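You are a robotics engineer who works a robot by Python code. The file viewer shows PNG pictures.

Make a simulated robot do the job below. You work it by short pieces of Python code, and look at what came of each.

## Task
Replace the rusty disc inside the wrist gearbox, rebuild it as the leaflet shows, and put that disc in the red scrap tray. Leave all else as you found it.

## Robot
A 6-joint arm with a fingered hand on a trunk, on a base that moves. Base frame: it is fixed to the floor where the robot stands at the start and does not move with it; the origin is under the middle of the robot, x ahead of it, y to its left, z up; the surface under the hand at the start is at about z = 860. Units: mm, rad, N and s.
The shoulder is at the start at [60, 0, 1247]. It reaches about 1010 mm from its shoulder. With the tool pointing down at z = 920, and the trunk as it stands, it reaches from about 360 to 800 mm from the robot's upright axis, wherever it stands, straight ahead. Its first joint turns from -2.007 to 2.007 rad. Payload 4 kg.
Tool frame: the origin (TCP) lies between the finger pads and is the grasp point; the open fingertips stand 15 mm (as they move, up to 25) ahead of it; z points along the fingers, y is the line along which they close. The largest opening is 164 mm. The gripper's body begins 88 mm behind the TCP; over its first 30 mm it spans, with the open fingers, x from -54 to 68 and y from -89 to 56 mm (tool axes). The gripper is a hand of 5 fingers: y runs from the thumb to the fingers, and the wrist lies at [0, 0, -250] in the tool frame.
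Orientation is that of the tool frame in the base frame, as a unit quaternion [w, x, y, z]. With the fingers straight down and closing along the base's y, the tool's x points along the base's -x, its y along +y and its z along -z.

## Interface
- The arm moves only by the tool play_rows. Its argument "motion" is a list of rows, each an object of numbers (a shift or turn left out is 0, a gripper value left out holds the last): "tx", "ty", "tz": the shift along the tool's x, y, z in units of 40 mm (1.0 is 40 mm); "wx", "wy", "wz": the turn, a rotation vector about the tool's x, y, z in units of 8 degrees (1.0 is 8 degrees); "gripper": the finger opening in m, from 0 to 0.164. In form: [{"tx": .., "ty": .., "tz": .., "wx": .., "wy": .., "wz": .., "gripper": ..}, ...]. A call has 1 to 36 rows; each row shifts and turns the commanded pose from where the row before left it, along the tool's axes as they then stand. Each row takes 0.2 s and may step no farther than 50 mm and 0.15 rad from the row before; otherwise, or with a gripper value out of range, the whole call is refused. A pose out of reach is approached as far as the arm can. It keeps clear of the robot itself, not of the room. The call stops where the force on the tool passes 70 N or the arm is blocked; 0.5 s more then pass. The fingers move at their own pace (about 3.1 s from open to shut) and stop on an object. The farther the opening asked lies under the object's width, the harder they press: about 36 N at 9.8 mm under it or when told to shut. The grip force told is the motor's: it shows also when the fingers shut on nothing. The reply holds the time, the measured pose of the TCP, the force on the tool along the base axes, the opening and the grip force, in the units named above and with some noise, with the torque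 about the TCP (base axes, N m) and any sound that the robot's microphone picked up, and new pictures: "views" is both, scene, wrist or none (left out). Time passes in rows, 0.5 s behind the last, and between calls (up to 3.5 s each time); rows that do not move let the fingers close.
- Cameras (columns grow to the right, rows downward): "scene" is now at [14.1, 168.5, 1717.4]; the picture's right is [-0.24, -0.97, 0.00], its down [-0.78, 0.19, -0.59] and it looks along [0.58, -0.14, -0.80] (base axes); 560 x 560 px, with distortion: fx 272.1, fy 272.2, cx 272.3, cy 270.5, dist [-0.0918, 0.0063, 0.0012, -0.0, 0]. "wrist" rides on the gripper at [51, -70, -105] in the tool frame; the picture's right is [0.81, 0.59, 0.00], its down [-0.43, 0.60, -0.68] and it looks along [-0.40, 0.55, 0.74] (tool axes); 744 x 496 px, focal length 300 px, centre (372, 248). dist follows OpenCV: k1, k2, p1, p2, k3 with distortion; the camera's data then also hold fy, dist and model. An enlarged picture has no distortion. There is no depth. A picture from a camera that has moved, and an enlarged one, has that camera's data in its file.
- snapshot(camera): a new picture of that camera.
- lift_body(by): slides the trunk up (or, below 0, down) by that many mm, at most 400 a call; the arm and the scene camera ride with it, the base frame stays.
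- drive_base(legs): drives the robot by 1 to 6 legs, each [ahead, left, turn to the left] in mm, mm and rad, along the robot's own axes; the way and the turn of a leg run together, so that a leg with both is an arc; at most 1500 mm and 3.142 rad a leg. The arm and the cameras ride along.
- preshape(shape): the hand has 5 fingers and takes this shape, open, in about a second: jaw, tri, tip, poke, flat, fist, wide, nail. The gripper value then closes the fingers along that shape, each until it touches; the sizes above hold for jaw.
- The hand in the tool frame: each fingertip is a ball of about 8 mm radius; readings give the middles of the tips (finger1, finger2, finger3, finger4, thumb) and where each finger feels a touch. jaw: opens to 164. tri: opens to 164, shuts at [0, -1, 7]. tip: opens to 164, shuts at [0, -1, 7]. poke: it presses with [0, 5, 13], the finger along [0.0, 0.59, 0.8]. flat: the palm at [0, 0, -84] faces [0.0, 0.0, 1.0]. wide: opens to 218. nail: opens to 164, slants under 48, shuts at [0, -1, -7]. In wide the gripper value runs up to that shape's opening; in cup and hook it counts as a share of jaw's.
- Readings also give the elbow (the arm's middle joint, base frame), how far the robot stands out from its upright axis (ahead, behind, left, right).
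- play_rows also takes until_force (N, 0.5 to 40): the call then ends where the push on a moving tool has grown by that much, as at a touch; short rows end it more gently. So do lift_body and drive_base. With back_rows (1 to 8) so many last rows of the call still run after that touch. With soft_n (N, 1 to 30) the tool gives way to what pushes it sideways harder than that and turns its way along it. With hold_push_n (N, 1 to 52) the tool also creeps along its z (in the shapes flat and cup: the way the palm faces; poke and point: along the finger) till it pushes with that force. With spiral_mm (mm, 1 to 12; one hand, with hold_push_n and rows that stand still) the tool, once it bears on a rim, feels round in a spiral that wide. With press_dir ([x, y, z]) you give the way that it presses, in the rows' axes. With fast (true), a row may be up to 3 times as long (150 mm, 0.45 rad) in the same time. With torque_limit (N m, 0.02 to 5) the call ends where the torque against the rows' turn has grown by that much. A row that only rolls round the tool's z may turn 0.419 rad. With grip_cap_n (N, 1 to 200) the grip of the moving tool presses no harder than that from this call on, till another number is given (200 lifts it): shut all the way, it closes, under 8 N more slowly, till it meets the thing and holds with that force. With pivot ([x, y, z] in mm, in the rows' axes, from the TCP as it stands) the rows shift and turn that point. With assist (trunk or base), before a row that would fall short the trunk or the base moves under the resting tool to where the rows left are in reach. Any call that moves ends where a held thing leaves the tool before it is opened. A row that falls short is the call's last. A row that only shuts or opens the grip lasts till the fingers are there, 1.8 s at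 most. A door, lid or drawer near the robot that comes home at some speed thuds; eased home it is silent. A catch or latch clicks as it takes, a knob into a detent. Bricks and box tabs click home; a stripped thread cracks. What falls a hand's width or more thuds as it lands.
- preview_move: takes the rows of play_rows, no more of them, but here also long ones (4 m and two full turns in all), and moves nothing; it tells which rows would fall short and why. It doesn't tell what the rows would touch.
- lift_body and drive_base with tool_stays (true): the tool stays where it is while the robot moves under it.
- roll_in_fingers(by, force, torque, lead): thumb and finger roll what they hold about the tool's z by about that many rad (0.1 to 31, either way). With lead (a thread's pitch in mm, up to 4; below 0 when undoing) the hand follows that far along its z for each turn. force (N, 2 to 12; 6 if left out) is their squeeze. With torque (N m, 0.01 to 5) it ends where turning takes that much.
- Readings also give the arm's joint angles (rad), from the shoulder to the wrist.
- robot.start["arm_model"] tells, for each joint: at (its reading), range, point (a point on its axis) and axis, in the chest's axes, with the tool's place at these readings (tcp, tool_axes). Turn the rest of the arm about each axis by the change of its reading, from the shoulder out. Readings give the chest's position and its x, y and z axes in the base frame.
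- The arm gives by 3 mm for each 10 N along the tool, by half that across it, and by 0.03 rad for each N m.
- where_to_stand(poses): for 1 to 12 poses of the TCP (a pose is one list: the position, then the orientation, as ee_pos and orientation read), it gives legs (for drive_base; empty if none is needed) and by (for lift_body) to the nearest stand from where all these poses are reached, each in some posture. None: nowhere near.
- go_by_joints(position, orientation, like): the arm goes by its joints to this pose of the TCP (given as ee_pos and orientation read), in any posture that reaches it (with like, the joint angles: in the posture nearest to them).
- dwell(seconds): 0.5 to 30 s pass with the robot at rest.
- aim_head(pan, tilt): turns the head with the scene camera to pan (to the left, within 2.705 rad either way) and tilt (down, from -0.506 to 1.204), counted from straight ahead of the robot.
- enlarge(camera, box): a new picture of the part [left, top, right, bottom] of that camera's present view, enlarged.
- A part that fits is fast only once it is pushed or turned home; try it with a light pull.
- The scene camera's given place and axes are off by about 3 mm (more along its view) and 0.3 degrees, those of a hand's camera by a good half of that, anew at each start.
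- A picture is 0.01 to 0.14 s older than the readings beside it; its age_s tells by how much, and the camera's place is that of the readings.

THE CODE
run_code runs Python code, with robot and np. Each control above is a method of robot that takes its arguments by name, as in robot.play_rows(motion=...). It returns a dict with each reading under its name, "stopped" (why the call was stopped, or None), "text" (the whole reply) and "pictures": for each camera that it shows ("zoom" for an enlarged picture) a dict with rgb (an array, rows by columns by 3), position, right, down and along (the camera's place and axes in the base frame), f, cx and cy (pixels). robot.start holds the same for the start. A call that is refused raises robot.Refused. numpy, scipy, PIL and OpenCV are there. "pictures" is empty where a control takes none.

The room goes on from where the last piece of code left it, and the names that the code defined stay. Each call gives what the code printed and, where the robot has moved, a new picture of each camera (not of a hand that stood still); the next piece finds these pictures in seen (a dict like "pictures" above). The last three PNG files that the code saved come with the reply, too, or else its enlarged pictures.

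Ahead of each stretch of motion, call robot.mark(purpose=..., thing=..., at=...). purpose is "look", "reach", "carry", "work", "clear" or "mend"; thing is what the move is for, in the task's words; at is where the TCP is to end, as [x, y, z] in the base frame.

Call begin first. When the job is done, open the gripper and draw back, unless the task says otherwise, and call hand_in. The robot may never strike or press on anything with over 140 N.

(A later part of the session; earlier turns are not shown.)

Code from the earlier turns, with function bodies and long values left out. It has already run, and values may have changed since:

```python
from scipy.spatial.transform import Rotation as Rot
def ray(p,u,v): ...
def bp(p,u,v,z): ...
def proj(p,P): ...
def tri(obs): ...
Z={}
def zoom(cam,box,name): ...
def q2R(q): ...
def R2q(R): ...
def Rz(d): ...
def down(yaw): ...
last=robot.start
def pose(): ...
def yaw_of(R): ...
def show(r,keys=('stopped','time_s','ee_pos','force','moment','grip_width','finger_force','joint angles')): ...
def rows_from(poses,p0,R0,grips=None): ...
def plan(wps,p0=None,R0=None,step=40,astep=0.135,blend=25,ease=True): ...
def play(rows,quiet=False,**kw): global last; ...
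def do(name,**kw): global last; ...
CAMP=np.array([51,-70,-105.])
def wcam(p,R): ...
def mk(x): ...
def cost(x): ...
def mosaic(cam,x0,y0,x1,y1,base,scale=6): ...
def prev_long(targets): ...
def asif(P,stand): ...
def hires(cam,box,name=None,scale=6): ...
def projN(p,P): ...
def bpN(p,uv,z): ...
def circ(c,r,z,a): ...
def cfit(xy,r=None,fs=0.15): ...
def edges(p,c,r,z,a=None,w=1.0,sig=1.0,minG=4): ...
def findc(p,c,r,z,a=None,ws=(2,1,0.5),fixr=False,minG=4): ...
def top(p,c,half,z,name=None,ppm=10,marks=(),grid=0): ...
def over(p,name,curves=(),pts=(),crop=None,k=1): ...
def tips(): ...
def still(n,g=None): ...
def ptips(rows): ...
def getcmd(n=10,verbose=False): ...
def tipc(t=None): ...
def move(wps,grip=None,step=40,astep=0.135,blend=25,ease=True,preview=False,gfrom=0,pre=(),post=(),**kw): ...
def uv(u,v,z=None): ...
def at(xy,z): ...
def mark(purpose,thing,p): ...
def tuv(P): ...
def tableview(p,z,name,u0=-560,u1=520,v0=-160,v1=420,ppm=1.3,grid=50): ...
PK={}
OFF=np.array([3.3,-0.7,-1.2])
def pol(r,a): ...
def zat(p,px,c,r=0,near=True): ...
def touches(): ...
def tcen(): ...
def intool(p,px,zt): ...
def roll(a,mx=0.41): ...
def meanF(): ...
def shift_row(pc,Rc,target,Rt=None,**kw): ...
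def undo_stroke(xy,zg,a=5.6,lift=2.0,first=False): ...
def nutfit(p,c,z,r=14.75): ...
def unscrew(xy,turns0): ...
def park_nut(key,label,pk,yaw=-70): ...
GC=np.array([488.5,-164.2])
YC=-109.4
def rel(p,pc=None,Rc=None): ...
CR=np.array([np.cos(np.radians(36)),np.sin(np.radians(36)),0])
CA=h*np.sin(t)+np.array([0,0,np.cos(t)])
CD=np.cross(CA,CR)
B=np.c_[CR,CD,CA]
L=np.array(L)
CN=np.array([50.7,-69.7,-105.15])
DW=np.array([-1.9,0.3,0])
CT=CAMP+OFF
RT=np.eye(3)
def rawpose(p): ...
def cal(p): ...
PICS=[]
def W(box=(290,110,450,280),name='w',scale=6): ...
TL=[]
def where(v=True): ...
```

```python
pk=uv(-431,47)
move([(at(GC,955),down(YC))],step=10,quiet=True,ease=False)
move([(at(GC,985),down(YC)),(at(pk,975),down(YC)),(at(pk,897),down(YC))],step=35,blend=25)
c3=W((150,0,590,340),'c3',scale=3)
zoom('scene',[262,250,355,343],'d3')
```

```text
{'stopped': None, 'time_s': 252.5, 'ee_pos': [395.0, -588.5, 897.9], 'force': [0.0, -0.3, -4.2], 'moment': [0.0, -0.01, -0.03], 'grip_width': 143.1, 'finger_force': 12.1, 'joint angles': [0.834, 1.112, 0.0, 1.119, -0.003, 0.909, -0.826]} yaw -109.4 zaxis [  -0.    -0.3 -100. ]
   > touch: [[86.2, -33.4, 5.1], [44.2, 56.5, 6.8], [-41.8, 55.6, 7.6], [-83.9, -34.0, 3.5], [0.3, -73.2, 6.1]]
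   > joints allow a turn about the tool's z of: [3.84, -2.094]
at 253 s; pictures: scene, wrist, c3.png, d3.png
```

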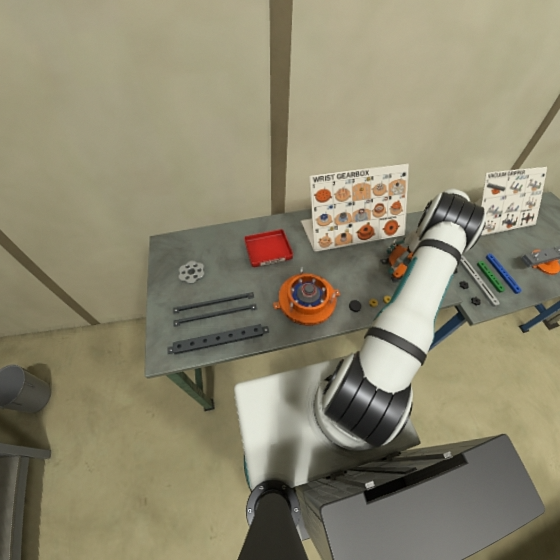

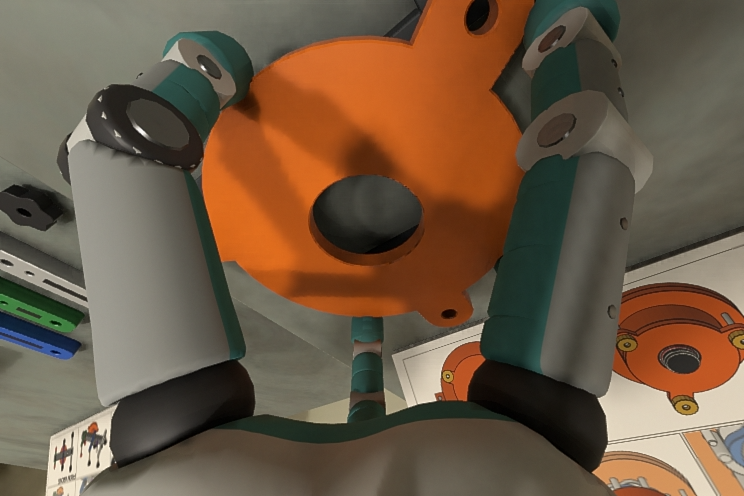

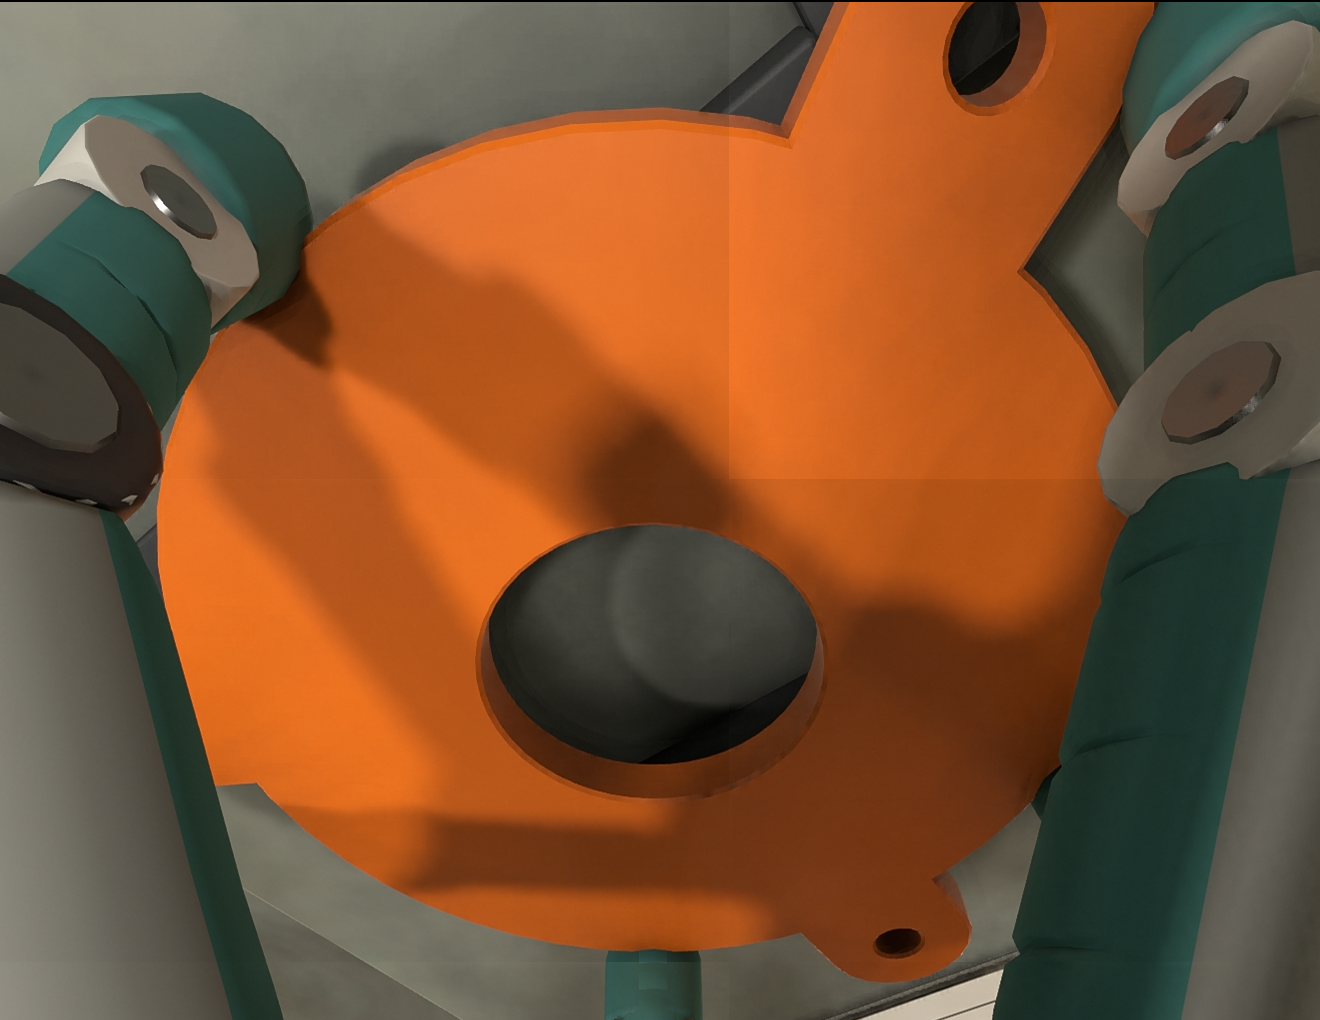

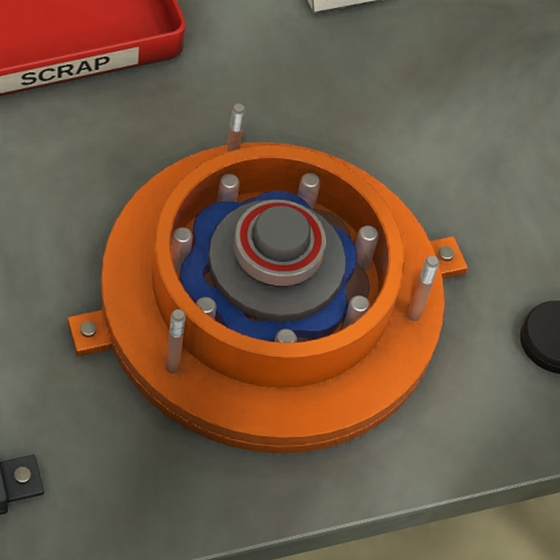

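```python
move([(at(pk,878),down(YC))],step=4,until_force=4)
t,R,pc,Rc=where();PK['cover']=(pc,YC)
```

```text
{'stopped': "stopped in row 5: the force on the tool changed by as much as was asked; the commanded pose now lies on the row's line, as far along as the tool got", 'time_s': 254.1, 'ee_pos': [396.3, -588.1, 888.3], 'force': [0.0, -0.4, -4.3], 'moment': [0.02, 0.01, -0.01], 'grip_width': 141.7, 'finger_force': 11.9, 'joint angles': [0.833, 1.134, 0.0, 1.108, -0.003, 0.897, -0.824]} yaw -109.5 zaxis [  -0.3    0.  -100. ]
   > touch: [[84.3, -34.1, 3.9], [43.4, 55.6, 7.1], [-41.8, 55.5, 7.8], -, [0.3, -74.8, 6.9]]
   > joints allow a turn about the tool's z of: [3.84, -2.094]
   > stopped in row 5: the force on the tool changed by as much as was asked; the commanded pose now lies on the row's line, as far along as the tool got
true [ 395.13 -587.11  886.56] yaw -109.48 tilt [-0.35  0.03] | cmd [ 394.75 -587.53  886.58] yaw -109.38 | true-cmd [ 0.38  0.42 -0.03]
at 254 s; pictures: scene, wrist
```

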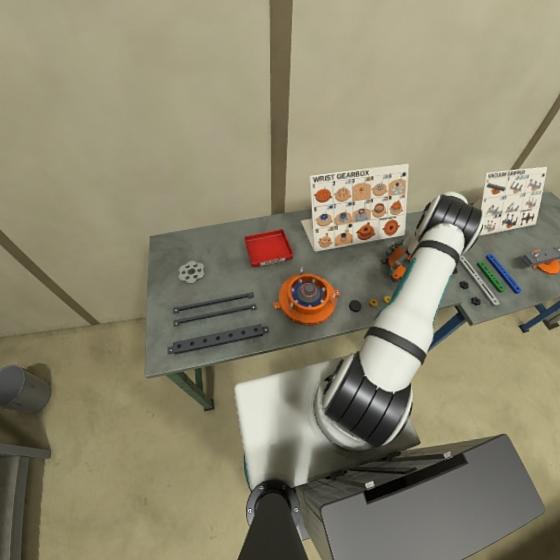

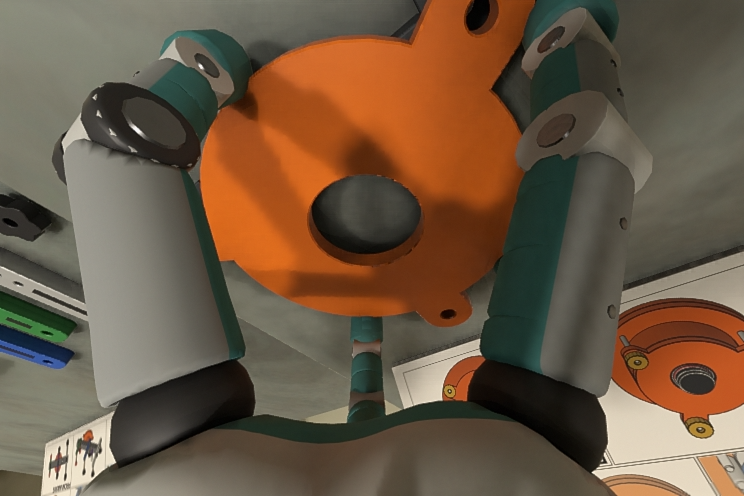

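```python
play([{'tz':1/40},{'tz':1/40},{},{}])
t,R,pc,Rc=where()
```

```text
{'stopped': None, 'time_s': 255.2, 'ee_pos': [394.7, -588.1, 886.6], 'force': [-0.3, -0.4, 2.5], 'moment': [0.06, -0.01, 0.0], 'grip_width': 141.6, 'finger_force': 11.6, 'joint angles': [0.834, 1.138, 0.0, 1.107, -0.003, 0.897, -0.826]} yaw -109.5 zaxis [  -0.4   -0.1 -100. ]
   > mean force: [-0.26, 0.19, 2.0]
   > touch: [[84.9, -33.6, 3.4], [43.5, 55.4, 7.1], [-41.4, 55.7, 7.7], -, [-0.1, -73.6, 5.9]]
   > joints allow a turn about the tool's z of: [3.84, -2.094]
true [ 394.95 -586.4   886.82] yaw -109.48 tilt [-0.43  0.04] | cmd [ 394.66 -587.55  884.76] yaw -109.45 | true-cmd [0.29 1.15 2.06]
at 255 s; pictures: scene, wrist
```

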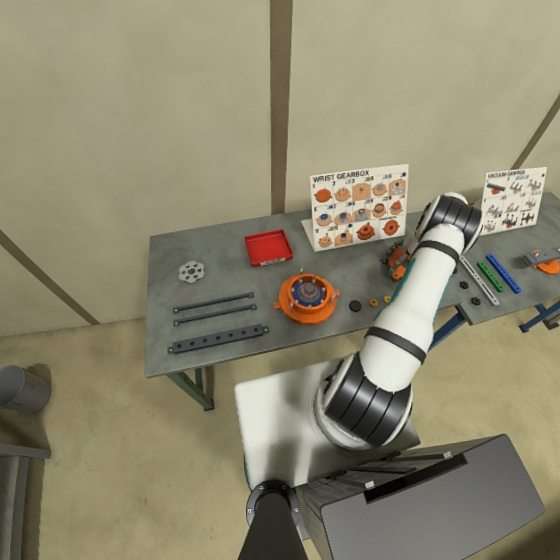

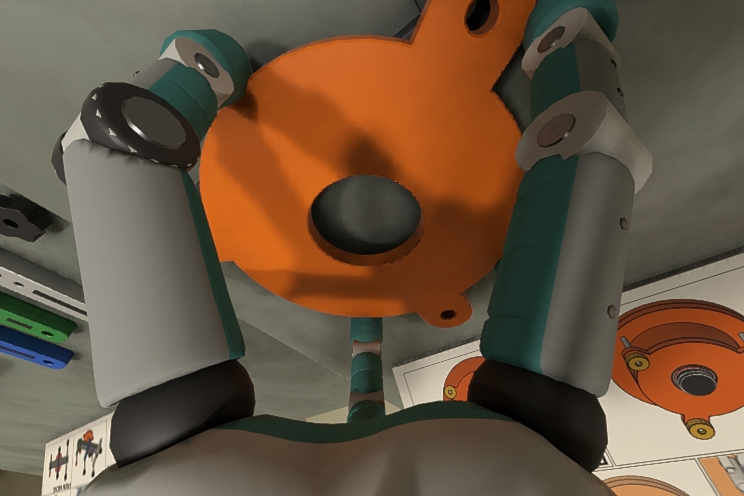

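```python
PK['cover']=(np.r_[t[:2],886.0],YC)
mark('clear','cover',at(pk,930))
play([{'gripper':0.164,'tz':-0.03},{},{}],quiet=True)
c4=W((150,0,590,340),'c4',scale=3)
mark('reach','housing ring',at(GC,916))
move([(at(pk,965),down(YC)),(at(uv(-200,25),985),down(YC)),(at(GC,978),down(YC))],blend=25)
where()
r0=W((200,0,540,300),'r0',scale=4)
```

```text
{'stopped': None, 'time_s': 260.3, 'ee_pos': [488.8, -164.3, 977.9], 'force': [-0.3, 0.0, -0.8], 'moment': [-0.03, 0.02, -0.01], 'grip_width': 163.8, 'finger_force': 0.0, 'joint angles': [0.176, 0.398, 0.0, 2.21, 0.002, 0.532, -0.169]} yaw -109.5 zaxis [   0.2    0.1 -100. ]
   > joints allow a turn about the tool's z of: [3.142, -2.793]
true [ 489.45 -162.51  978.27] yaw -109.61 tilt [-0.18  0.13] | cmd [ 488.97 -164.34  978.21] yaw -109.45 | true-cmd [0.48 1.83 0.06]
at 260 s; pictures: scene, wrist, c4.png, r0.png
```

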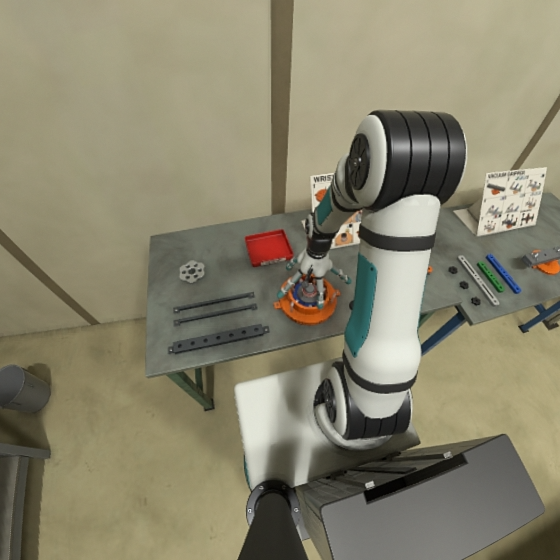

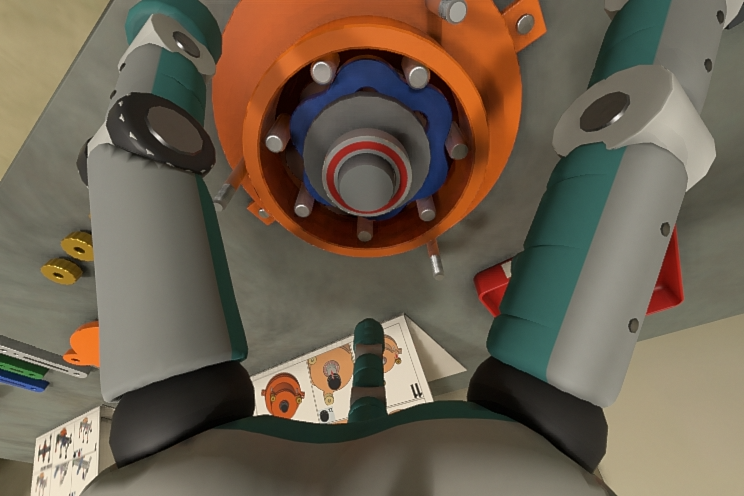

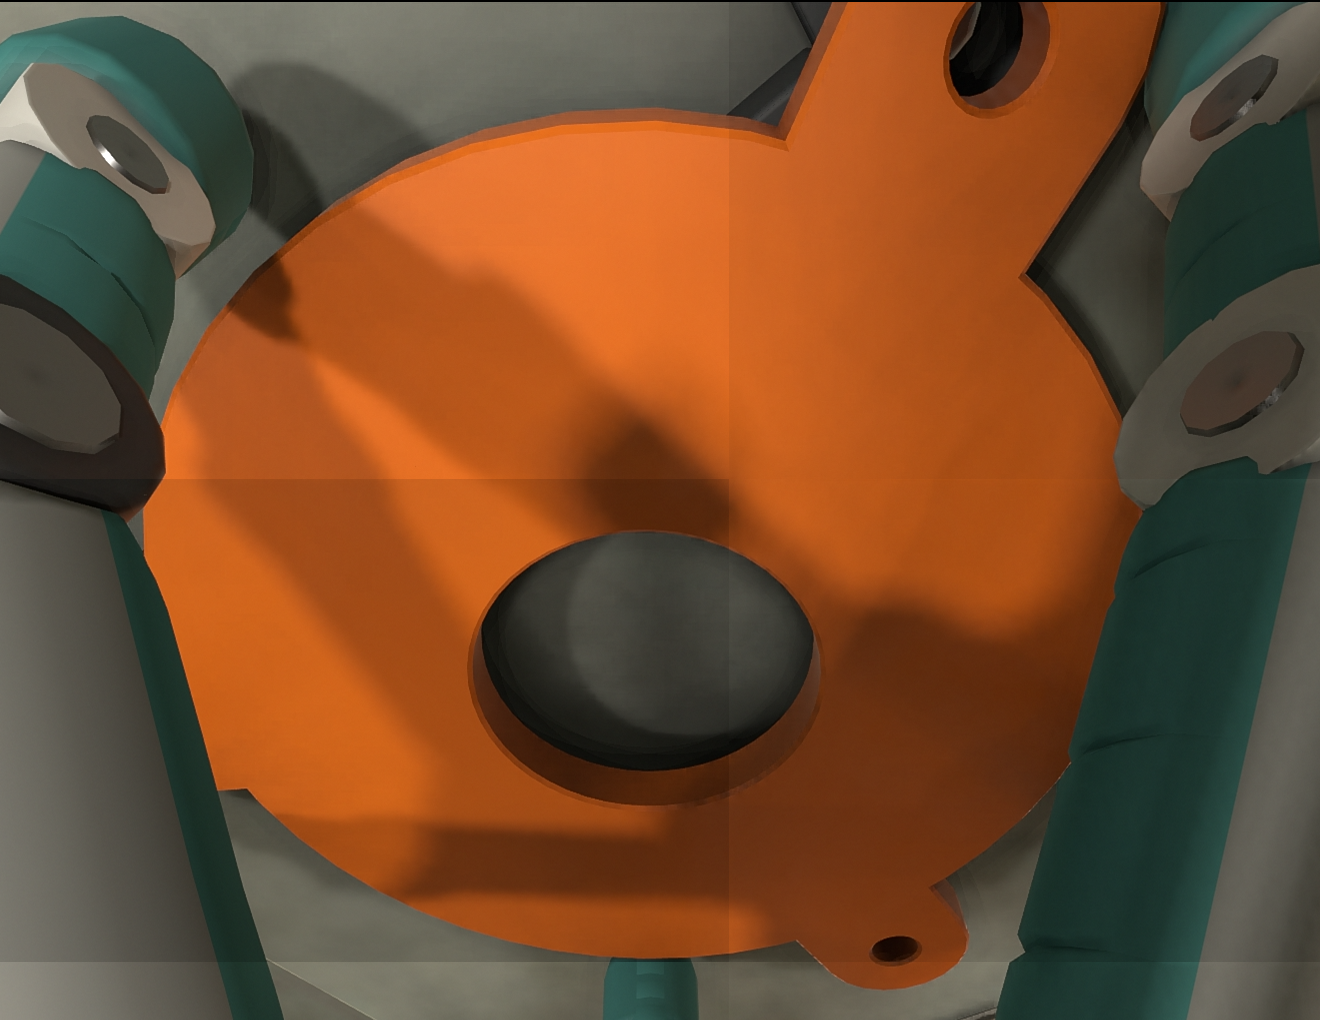

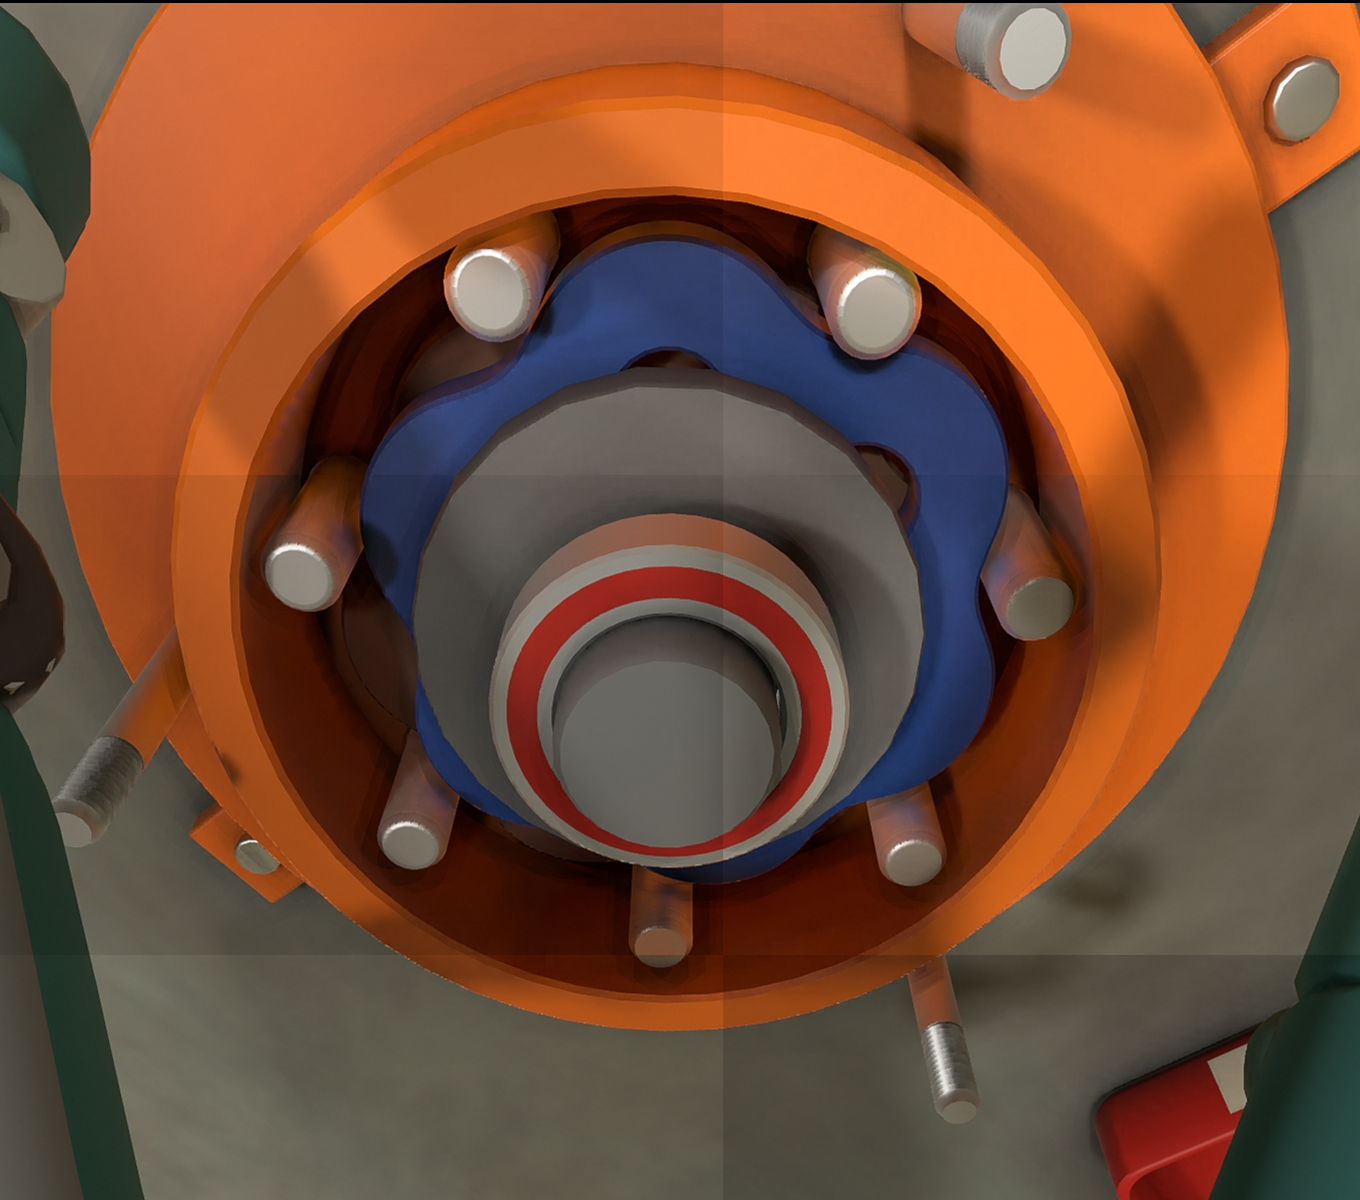

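```python
print('studs',[bpN(r0,q,944) for q in ((1033,47),(76,828),(959,1112))])
for z in (918,920):
    x,_,q=findc(r0,GC,73,z,ws=(3,2,1,0.5),minG=2);print('ring out',z,x,q)
    x,_,q=findc(r0,GC,63.5,z,ws=(3,2,1,0.5),minG=2);print('ring in',z,x,q)
pp=np.array([(490,291),(877,306),(1039,603),(913,860),(660,945),(411,844),(298,572)])
for z in (908,912,916,920):
    P=bpN(r0,pp,z);x,res=cfit(P[:,:2],fs=1);print('pins',z,x,res.round(2),np.degrees(np.arctan2(*(P[:,:2]-x[:2]).T[::-1])).round(1))
for nm,z,r in (('bearing red',928.5,22.5),('hub',940,16),('flange',909,39)):
    x,_,q=findc(r0,GC,r,z,ws=(3,2,1,0.5),minG=2);print(nm,z,x,q)
for nm in ('e0','e3','e4','e7','c0','c1'):
    x3,uv3,q=findc(Z[nm],GC,73,928.7,ws=(3,2,1,0.5),minG=2);print(nm,x3,q,Z[nm]['true'][0]-Z[nm]['tcp'][0])
```

```text
studs [array([473.25, -78.51, 944.  ]), array([ 424.56, -217.17,  944.  ]), array([ 568.92, -190.9 ,  944.  ])]
ring out 918 [ 489.02 -163.71   72.97] (108, 110, 0.101)
ring in 918 [ 489.   -163.7    63.61] (119, 119, 0.065)
ring out 920 [ 488.45 -162.8    72.1 ] (108, 111, 0.099)
ring in 920 [ 488.43 -162.78   62.85] (119, 119, 0.064)
pins 908 [ 490.04 -164.94   58.11] [-0.29  0.35 -0.07 -0.16  0.12  0.01  0.05] [ 147.6   96.    45.1   -6.5  -58.1 -109.2 -161.2]
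pins 912 [ 488.93 -163.19   56.79] [-0.28  0.34 -0.07 -0.16  0.12  0.01  0.05] [ 147.6   96.    45.1   -6.5  -58.1 -109.2 -161.2]
pins 916 [ 487.83 -161.44   55.47] [-0.28  0.33 -0.07 -0.16  0.12  0.01  0.05] [ 147.6   96.    45.1   -6.6  -58.1 -109.2 -161.2]
pins 920 [ 486.72 -159.7    54.16] [-0.27  0.32 -0.07 -0.15  0.12  0.01  0.05] [ 147.6   96.    45.1   -6.6  -58.1 -109.2 -161.2]
bearing red 928.5 [ 489.35 -163.58   23.74] (120, 120, 0.026)
hub 940 [ 488.98 -164.8    16.8 ] (65, 82, 0.181)
flange 909 [ 488.71 -163.25   39.76] (105, 111, 0.126)
e0 [ 487.92 -164.25   73.06] (83, 89, 0.136) [-0.69  1.72  0.37]
e3 [ 488.75 -164.23   73.1 ] (74, 84, 0.112) [-0.6  -0.37  0.93]
e4 [ 488.29 -164.     72.75] (72, 79, 0.127) [-1.3   0.21  0.24]
e7 [ 489.11 -163.95   72.9 ] (79, 82, 0.116) [ 0.13 -0.11 -0.63]
c0 [ 488.99 -165.16   72.7 ] (84, 92, 0.092) [ 0.05 -0.8   0.44]
c1 [ 489.13 -164.51   73.22] (72, 80, 0.139) [ 0.15  0.19 -0.53]
at 260 s; pictures: none, as the robot has not moved
```

```python
GC=np.array([488.6,-164.2])
move([(at(GC,914),down(YC))],step=25,post=[{'gripper':0.0},{},{}],grip_cap_n=12)
print(tips(),tipc())
r1=W((150,0,590,340),'r1',scale=3)
mark('carry','housing ring',at(uv(-215,65),891))
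move([(at(GC,922),down(YC))],step=5,post=still(2),until_force=15)
```

```text
{'stopped': None, 'time_s': 263.7, 'ee_pos': [487.5, -163.3, 913.5], 'force': [-0.1, -0.6, 0.3], 'moment': [0.02, 0.1, -0.02], 'grip_width': 138.7, 'finger_force': 11.6, 'joint angles': [0.178, 0.565, 0.0, 2.189, 0.0, 0.391, -0.169]} yaw -109.5 zaxis [  -0.2   -0.1 -100. ]
   > mean force: [0.97, -0.34, 0.36]
   > touch: [-, [43.1, 58.6, 7.5], [-43.3, 57.3, 6.9], -, [-0.7, -70.5, 5.5]]
   > joints allow a turn about the tool's z of: [3.142, -2.793]
[[ 99.4 -32.3  -0.1]
 [ 45.6  63.2   7.1]
 [-45.9  61.9   6.7]
 [-96.9 -31.    1.3]
 [ -0.3 -76.9   6.9]] (array([ 0.73,  0.33, 77.24]), np.float64(6.900000000000001))
{'stopped': None, 'time_s': 265.2, 'ee_pos': [489.4, -163.9, 920.9], 'force': [-0.7, 0.3, -3.0], 'moment': [0.0, -0.02, 0.01], 'grip_width': 142.9, 'finger_force': 11.9, 'joint angles': [0.176, 0.543, 0.0, 2.192, 0.002, 0.407, -0.169]} yaw -109.5 zaxis [  -0.2   -0.1 -100. ]
   > mean force: [-0.3, 0.07, -3.8]
   > touch: [-, [42.5, 58.0, 7.2], [-42.4, 56.8, 6.8], -, [1.5, -71.1, 7.2]]
   > joints allow a turn about the tool's z of: [3.142, -2.793]
at 265 s; pictures: scene, wrist, r1.png
```

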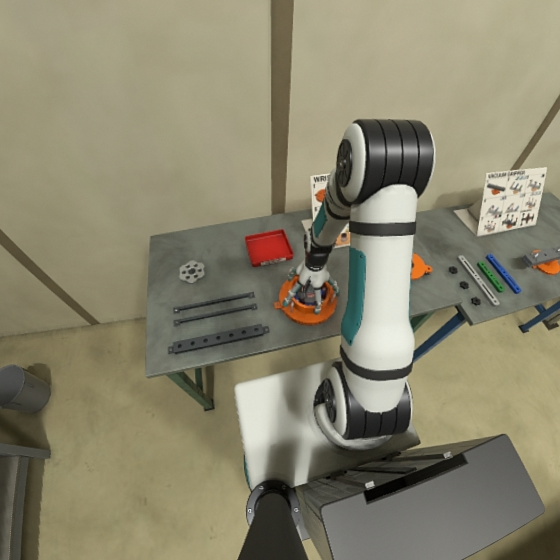

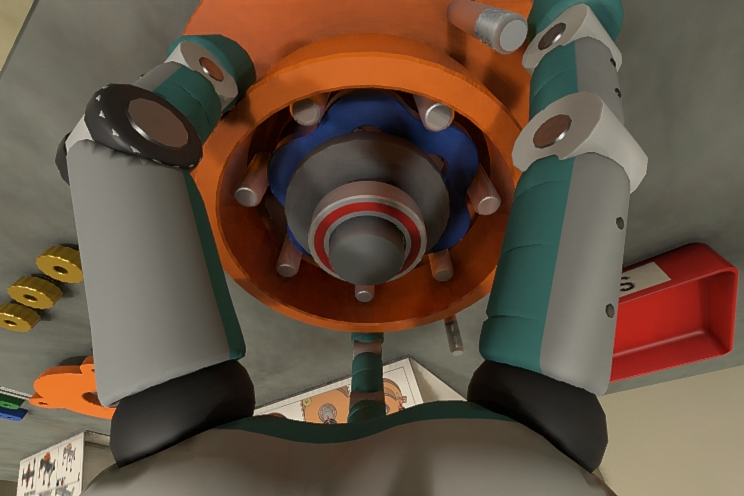

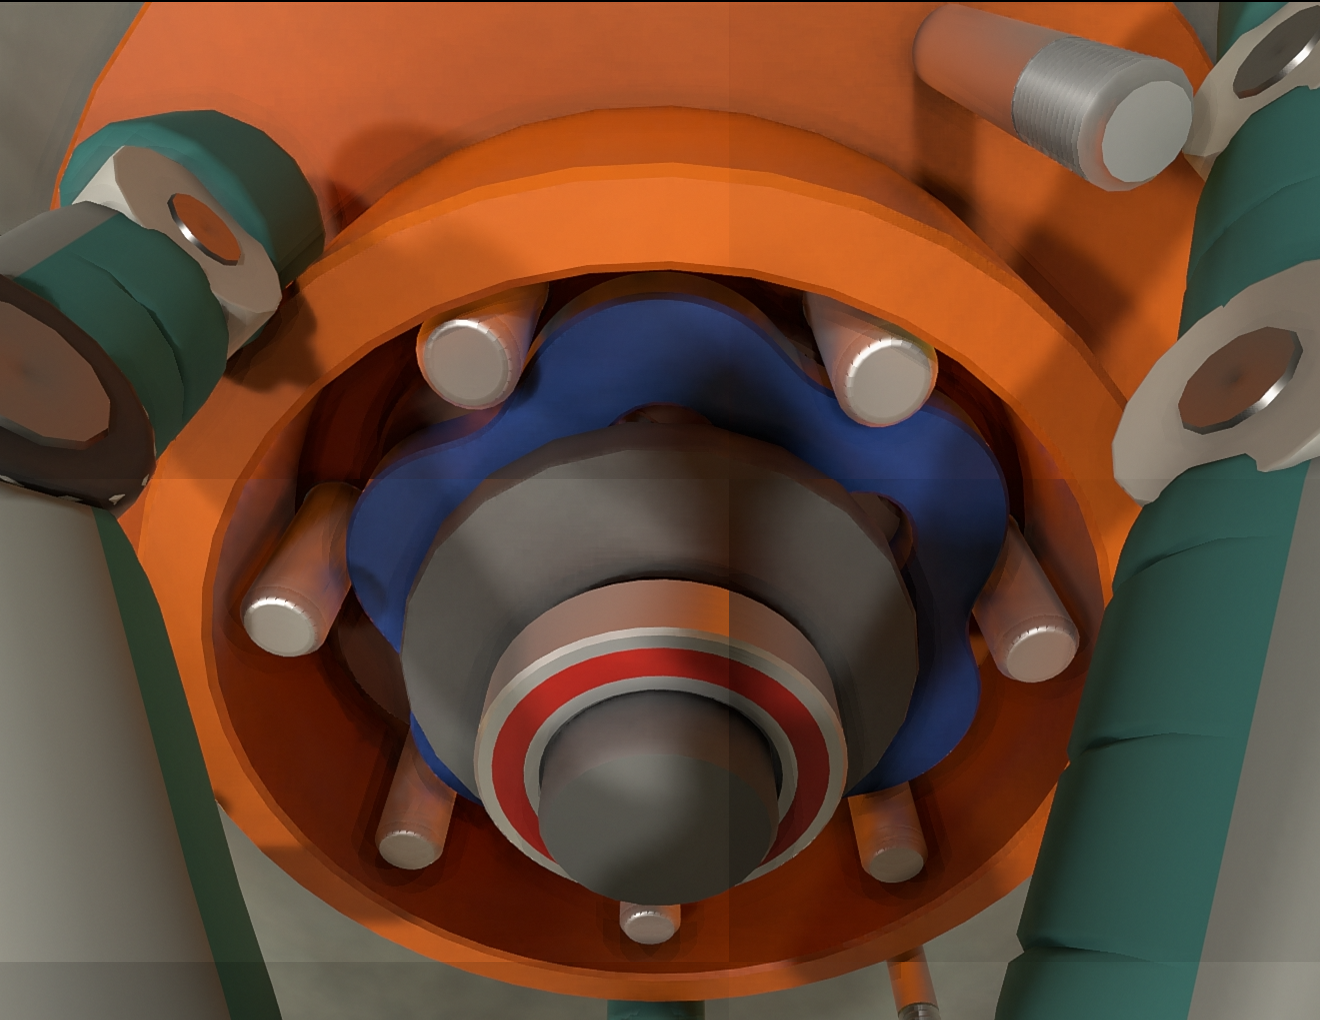

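```python
pk=uv(-220,65)
move([(at(GC,950),down(YC))],step=12,quiet=True,ease=False)
r2=W((150,0,590,340),'r2',scale=3)
move([(at(GC,1003),down(YC)),(at(pk,1000),down(YC)),(at(pk,900),down(YC))],step=35,blend=18)
def setdown(xy,zmin,yaw,w,uf=None,step=4):
    move([(at(xy,zmin),down(yaw))],step=step,until_force=uf or max(2,0.8*w))
    if w>1.2:
        F=np.array(last['force'])
        d=max(0,(-F[2]+0.8))*0.3
        if d>0.3: play([{'tz':d/40},{},{}])
setdown(pk,882,YC,3.8)
t,R,pc,Rc=where();PK['ring']=(pc,YC)
```

```text
{'stopped': None, 'time_s': 269.7, 'ee_pos': [482.0, -392.7, 899.8], 'force': [-0.2, 0.2, -5.2], 'moment': [-0.01, 0.04, 0.02], 'grip_width': 143.0, 'finger_force': 11.5, 'joint angles': [0.55, 0.829, 0.0, 1.688, 0.002, 0.623, -0.543]} yaw -109.5 zaxis [  -0.3    0.  -100. ]
   > touch: [-, [43.2, 57.5, 7.1], [-42.3, 56.4, 7.2], -, [1.4, -72.7, 7.7]]
   > joints allow a turn about the tool's z of: [3.491, -2.443]
{'stopped': "stopped in row 5: the force on the tool changed by as much as was asked; the commanded pose now lies on the row's line, as far along as the tool got", 'time_s': 271.1, 'ee_pos': [481.1, -392.4, 890.9], 'force': [1.0, 1.0, -3.2], 'moment': [0.0, 0.03, 0.01], 'grip_width': 142.9, 'finger_force': 12.4, 'joint angles': [0.552, 0.846, 0.0, 1.682, 0.002, 0.613, -0.545]} yaw -109.5 zaxis [  -0.2    0.3 -100. ]
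   > touch: [-, [43.0, 58.5, 6.4], [-42.7, 57.2, 6.5], -, [0.3, -71.6, 7.2]]
   > joints allow a turn about the tool's z of: [3.491, -2.443]
   > stopped in row 5: the force on the tool changed by as much as was asked; the commanded pose now lies on the row's line, as far along as the tool got
{'stopped': None, 'time_s': 271.8, 'ee_pos': [481.0, -392.4, 890.7], 'force': [0.8, 0.5, -0.9], 'moment': [0.03, 0.04, -0.06], 'grip_width': 142.9, 'finger_force': 11.7, 'joint angles': [0.552, 0.848, 0.0, 1.681, 0.002, 0.613, -0.545]} yaw -109.5 zaxis [  -0.2    0.3 -100. ]
   > mean force: [-0.07, 0.5, -0.98]
   > touch: [-, [43.5, 57.9, 7.2], [-41.5, 57.0, 6.4], -, [1.3, -71.4, 7.2]]
   > joints allow a turn about the tool's z of: [3.491, -2.443]
true [ 479.21 -392.84  891.65] yaw -109.62 tilt [-0.12  0.2 ] | cmd [ 480.33 -393.88  890.48] yaw -109.41 | true-cmd [-1.12  1.03  1.16]
at 272 s; pictures: scene, wrist, r2.png
```

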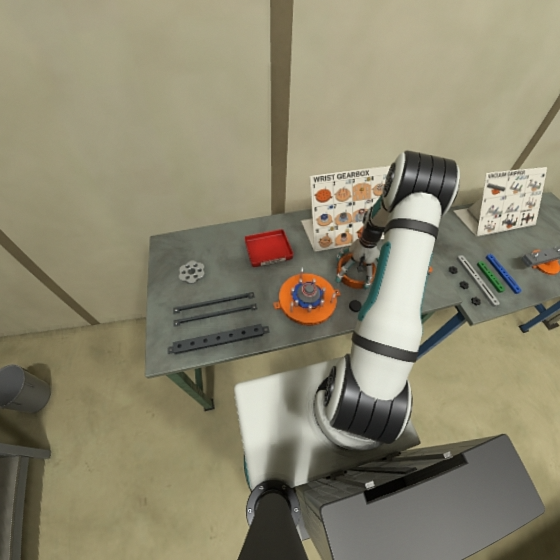

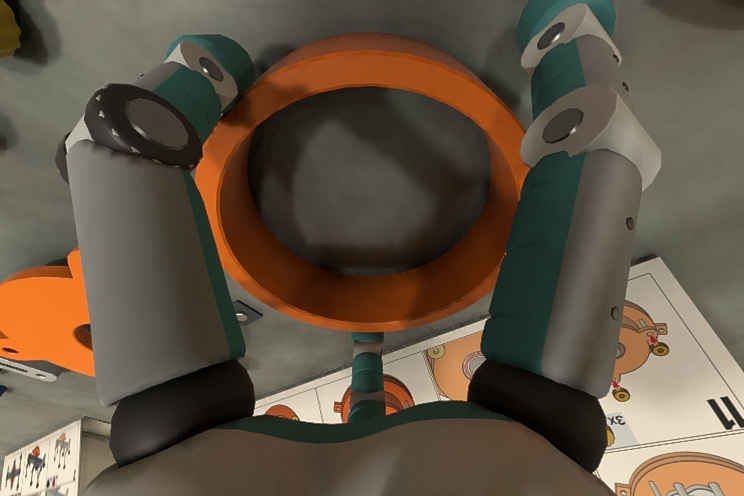

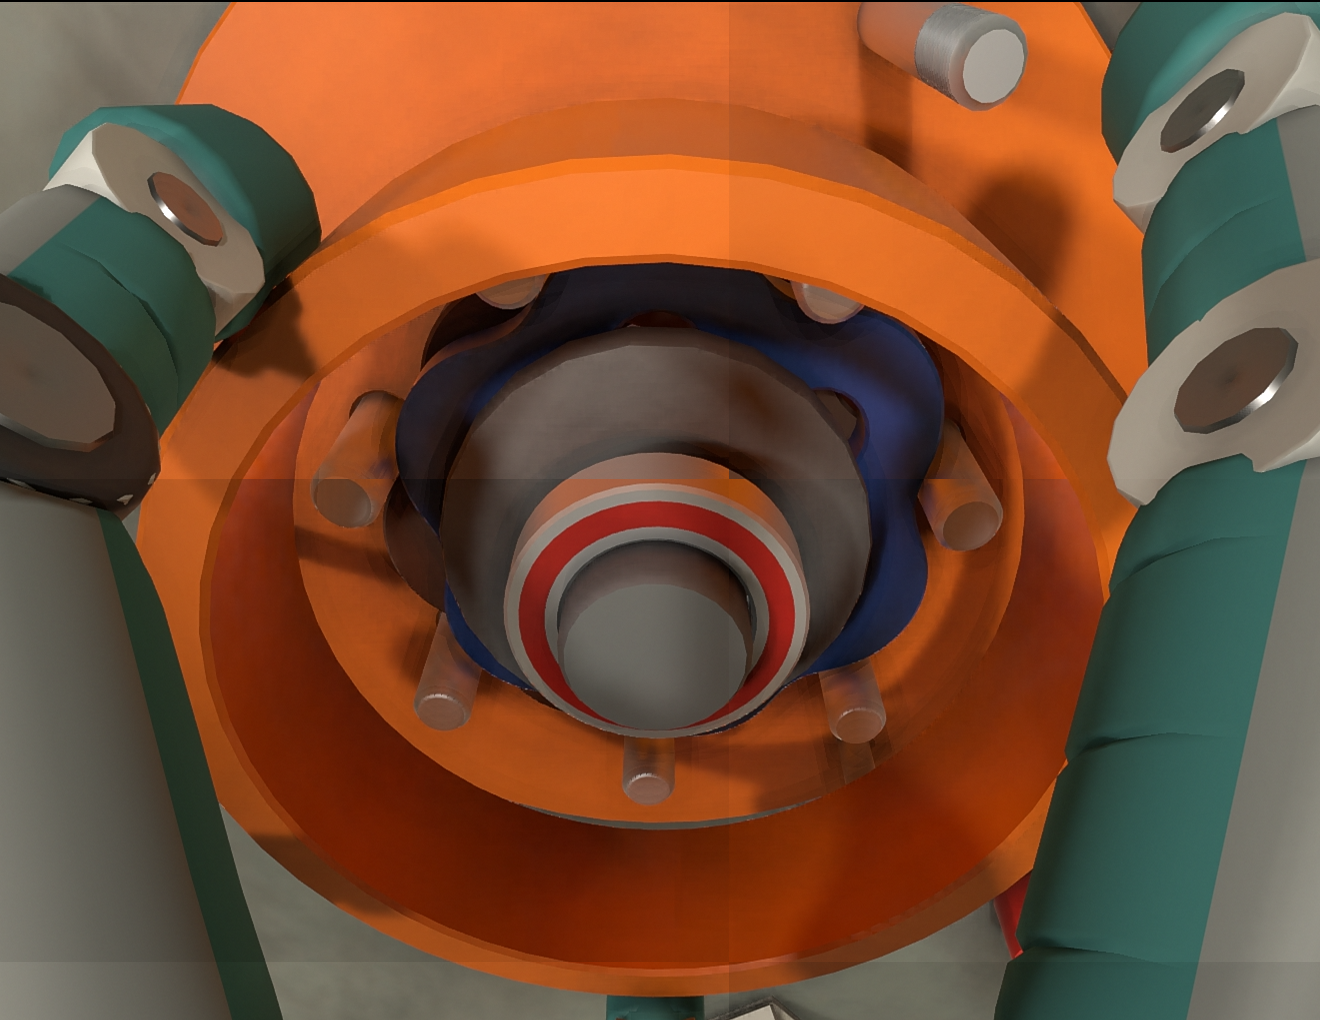

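```python
mark('clear','housing ring',at(pk,950))
do('preshape',shape='jaw')
r3=W((150,0,590,340),'r3',scale=3)
mark('reach','bearing',at(GC,928))
move([(at(pk,975),down(YC)),(at(uv(-100,30),990),down(YC)),(at(GC,975),down(YC))],grip=110,gfrom=0.4,blend=25)
where()
o0=W((235,20,505,270),'o0',scale=5)
zoom('scene',[275,265,345,335],'d2')
```

```text
{'stopped': None, 'time_s': 272.7, 'ee_pos': [481.5, -392.6, 889.7], 'force': [0.0, 0.0, 0.2], 'moment': [0.0, 0.0, 0.0], 'grip_width': 161.7, 'finger_force': 0.0, 'joint angles': [0.553, 0.85, 0.0, 1.681, 0.002, 0.611, -0.546]} yaw -109.5 zaxis [  -0.2    0.3 -100. ]
{'stopped': None, 'time_s': 275.4, 'ee_pos': [488.5, -164.2, 974.7], 'force': [-0.5, 0.3, -0.1], 'moment': [0.04, -0.02, -0.03], 'grip_width': 110.4, 'finger_force': 0.1, 'joint angles': [0.178, 0.405, 0.0, 2.213, 0.0, 0.524, -0.171]} yaw -109.5 zaxis [  -0.3    0.  -100. ]
   > joints allow a turn about the tool's z of: [3.142, -2.793]
true [ 488.94 -165.13  975.19] yaw -109.59 tilt [-0.12  0.  ] | cmd [ 488.47 -164.33  974.88] yaw -109.47 | true-cmd [ 0.47 -0.8   0.3 ]
at 275 s; pictures: scene, wrist, r3.png, o0.png, d2.png
```

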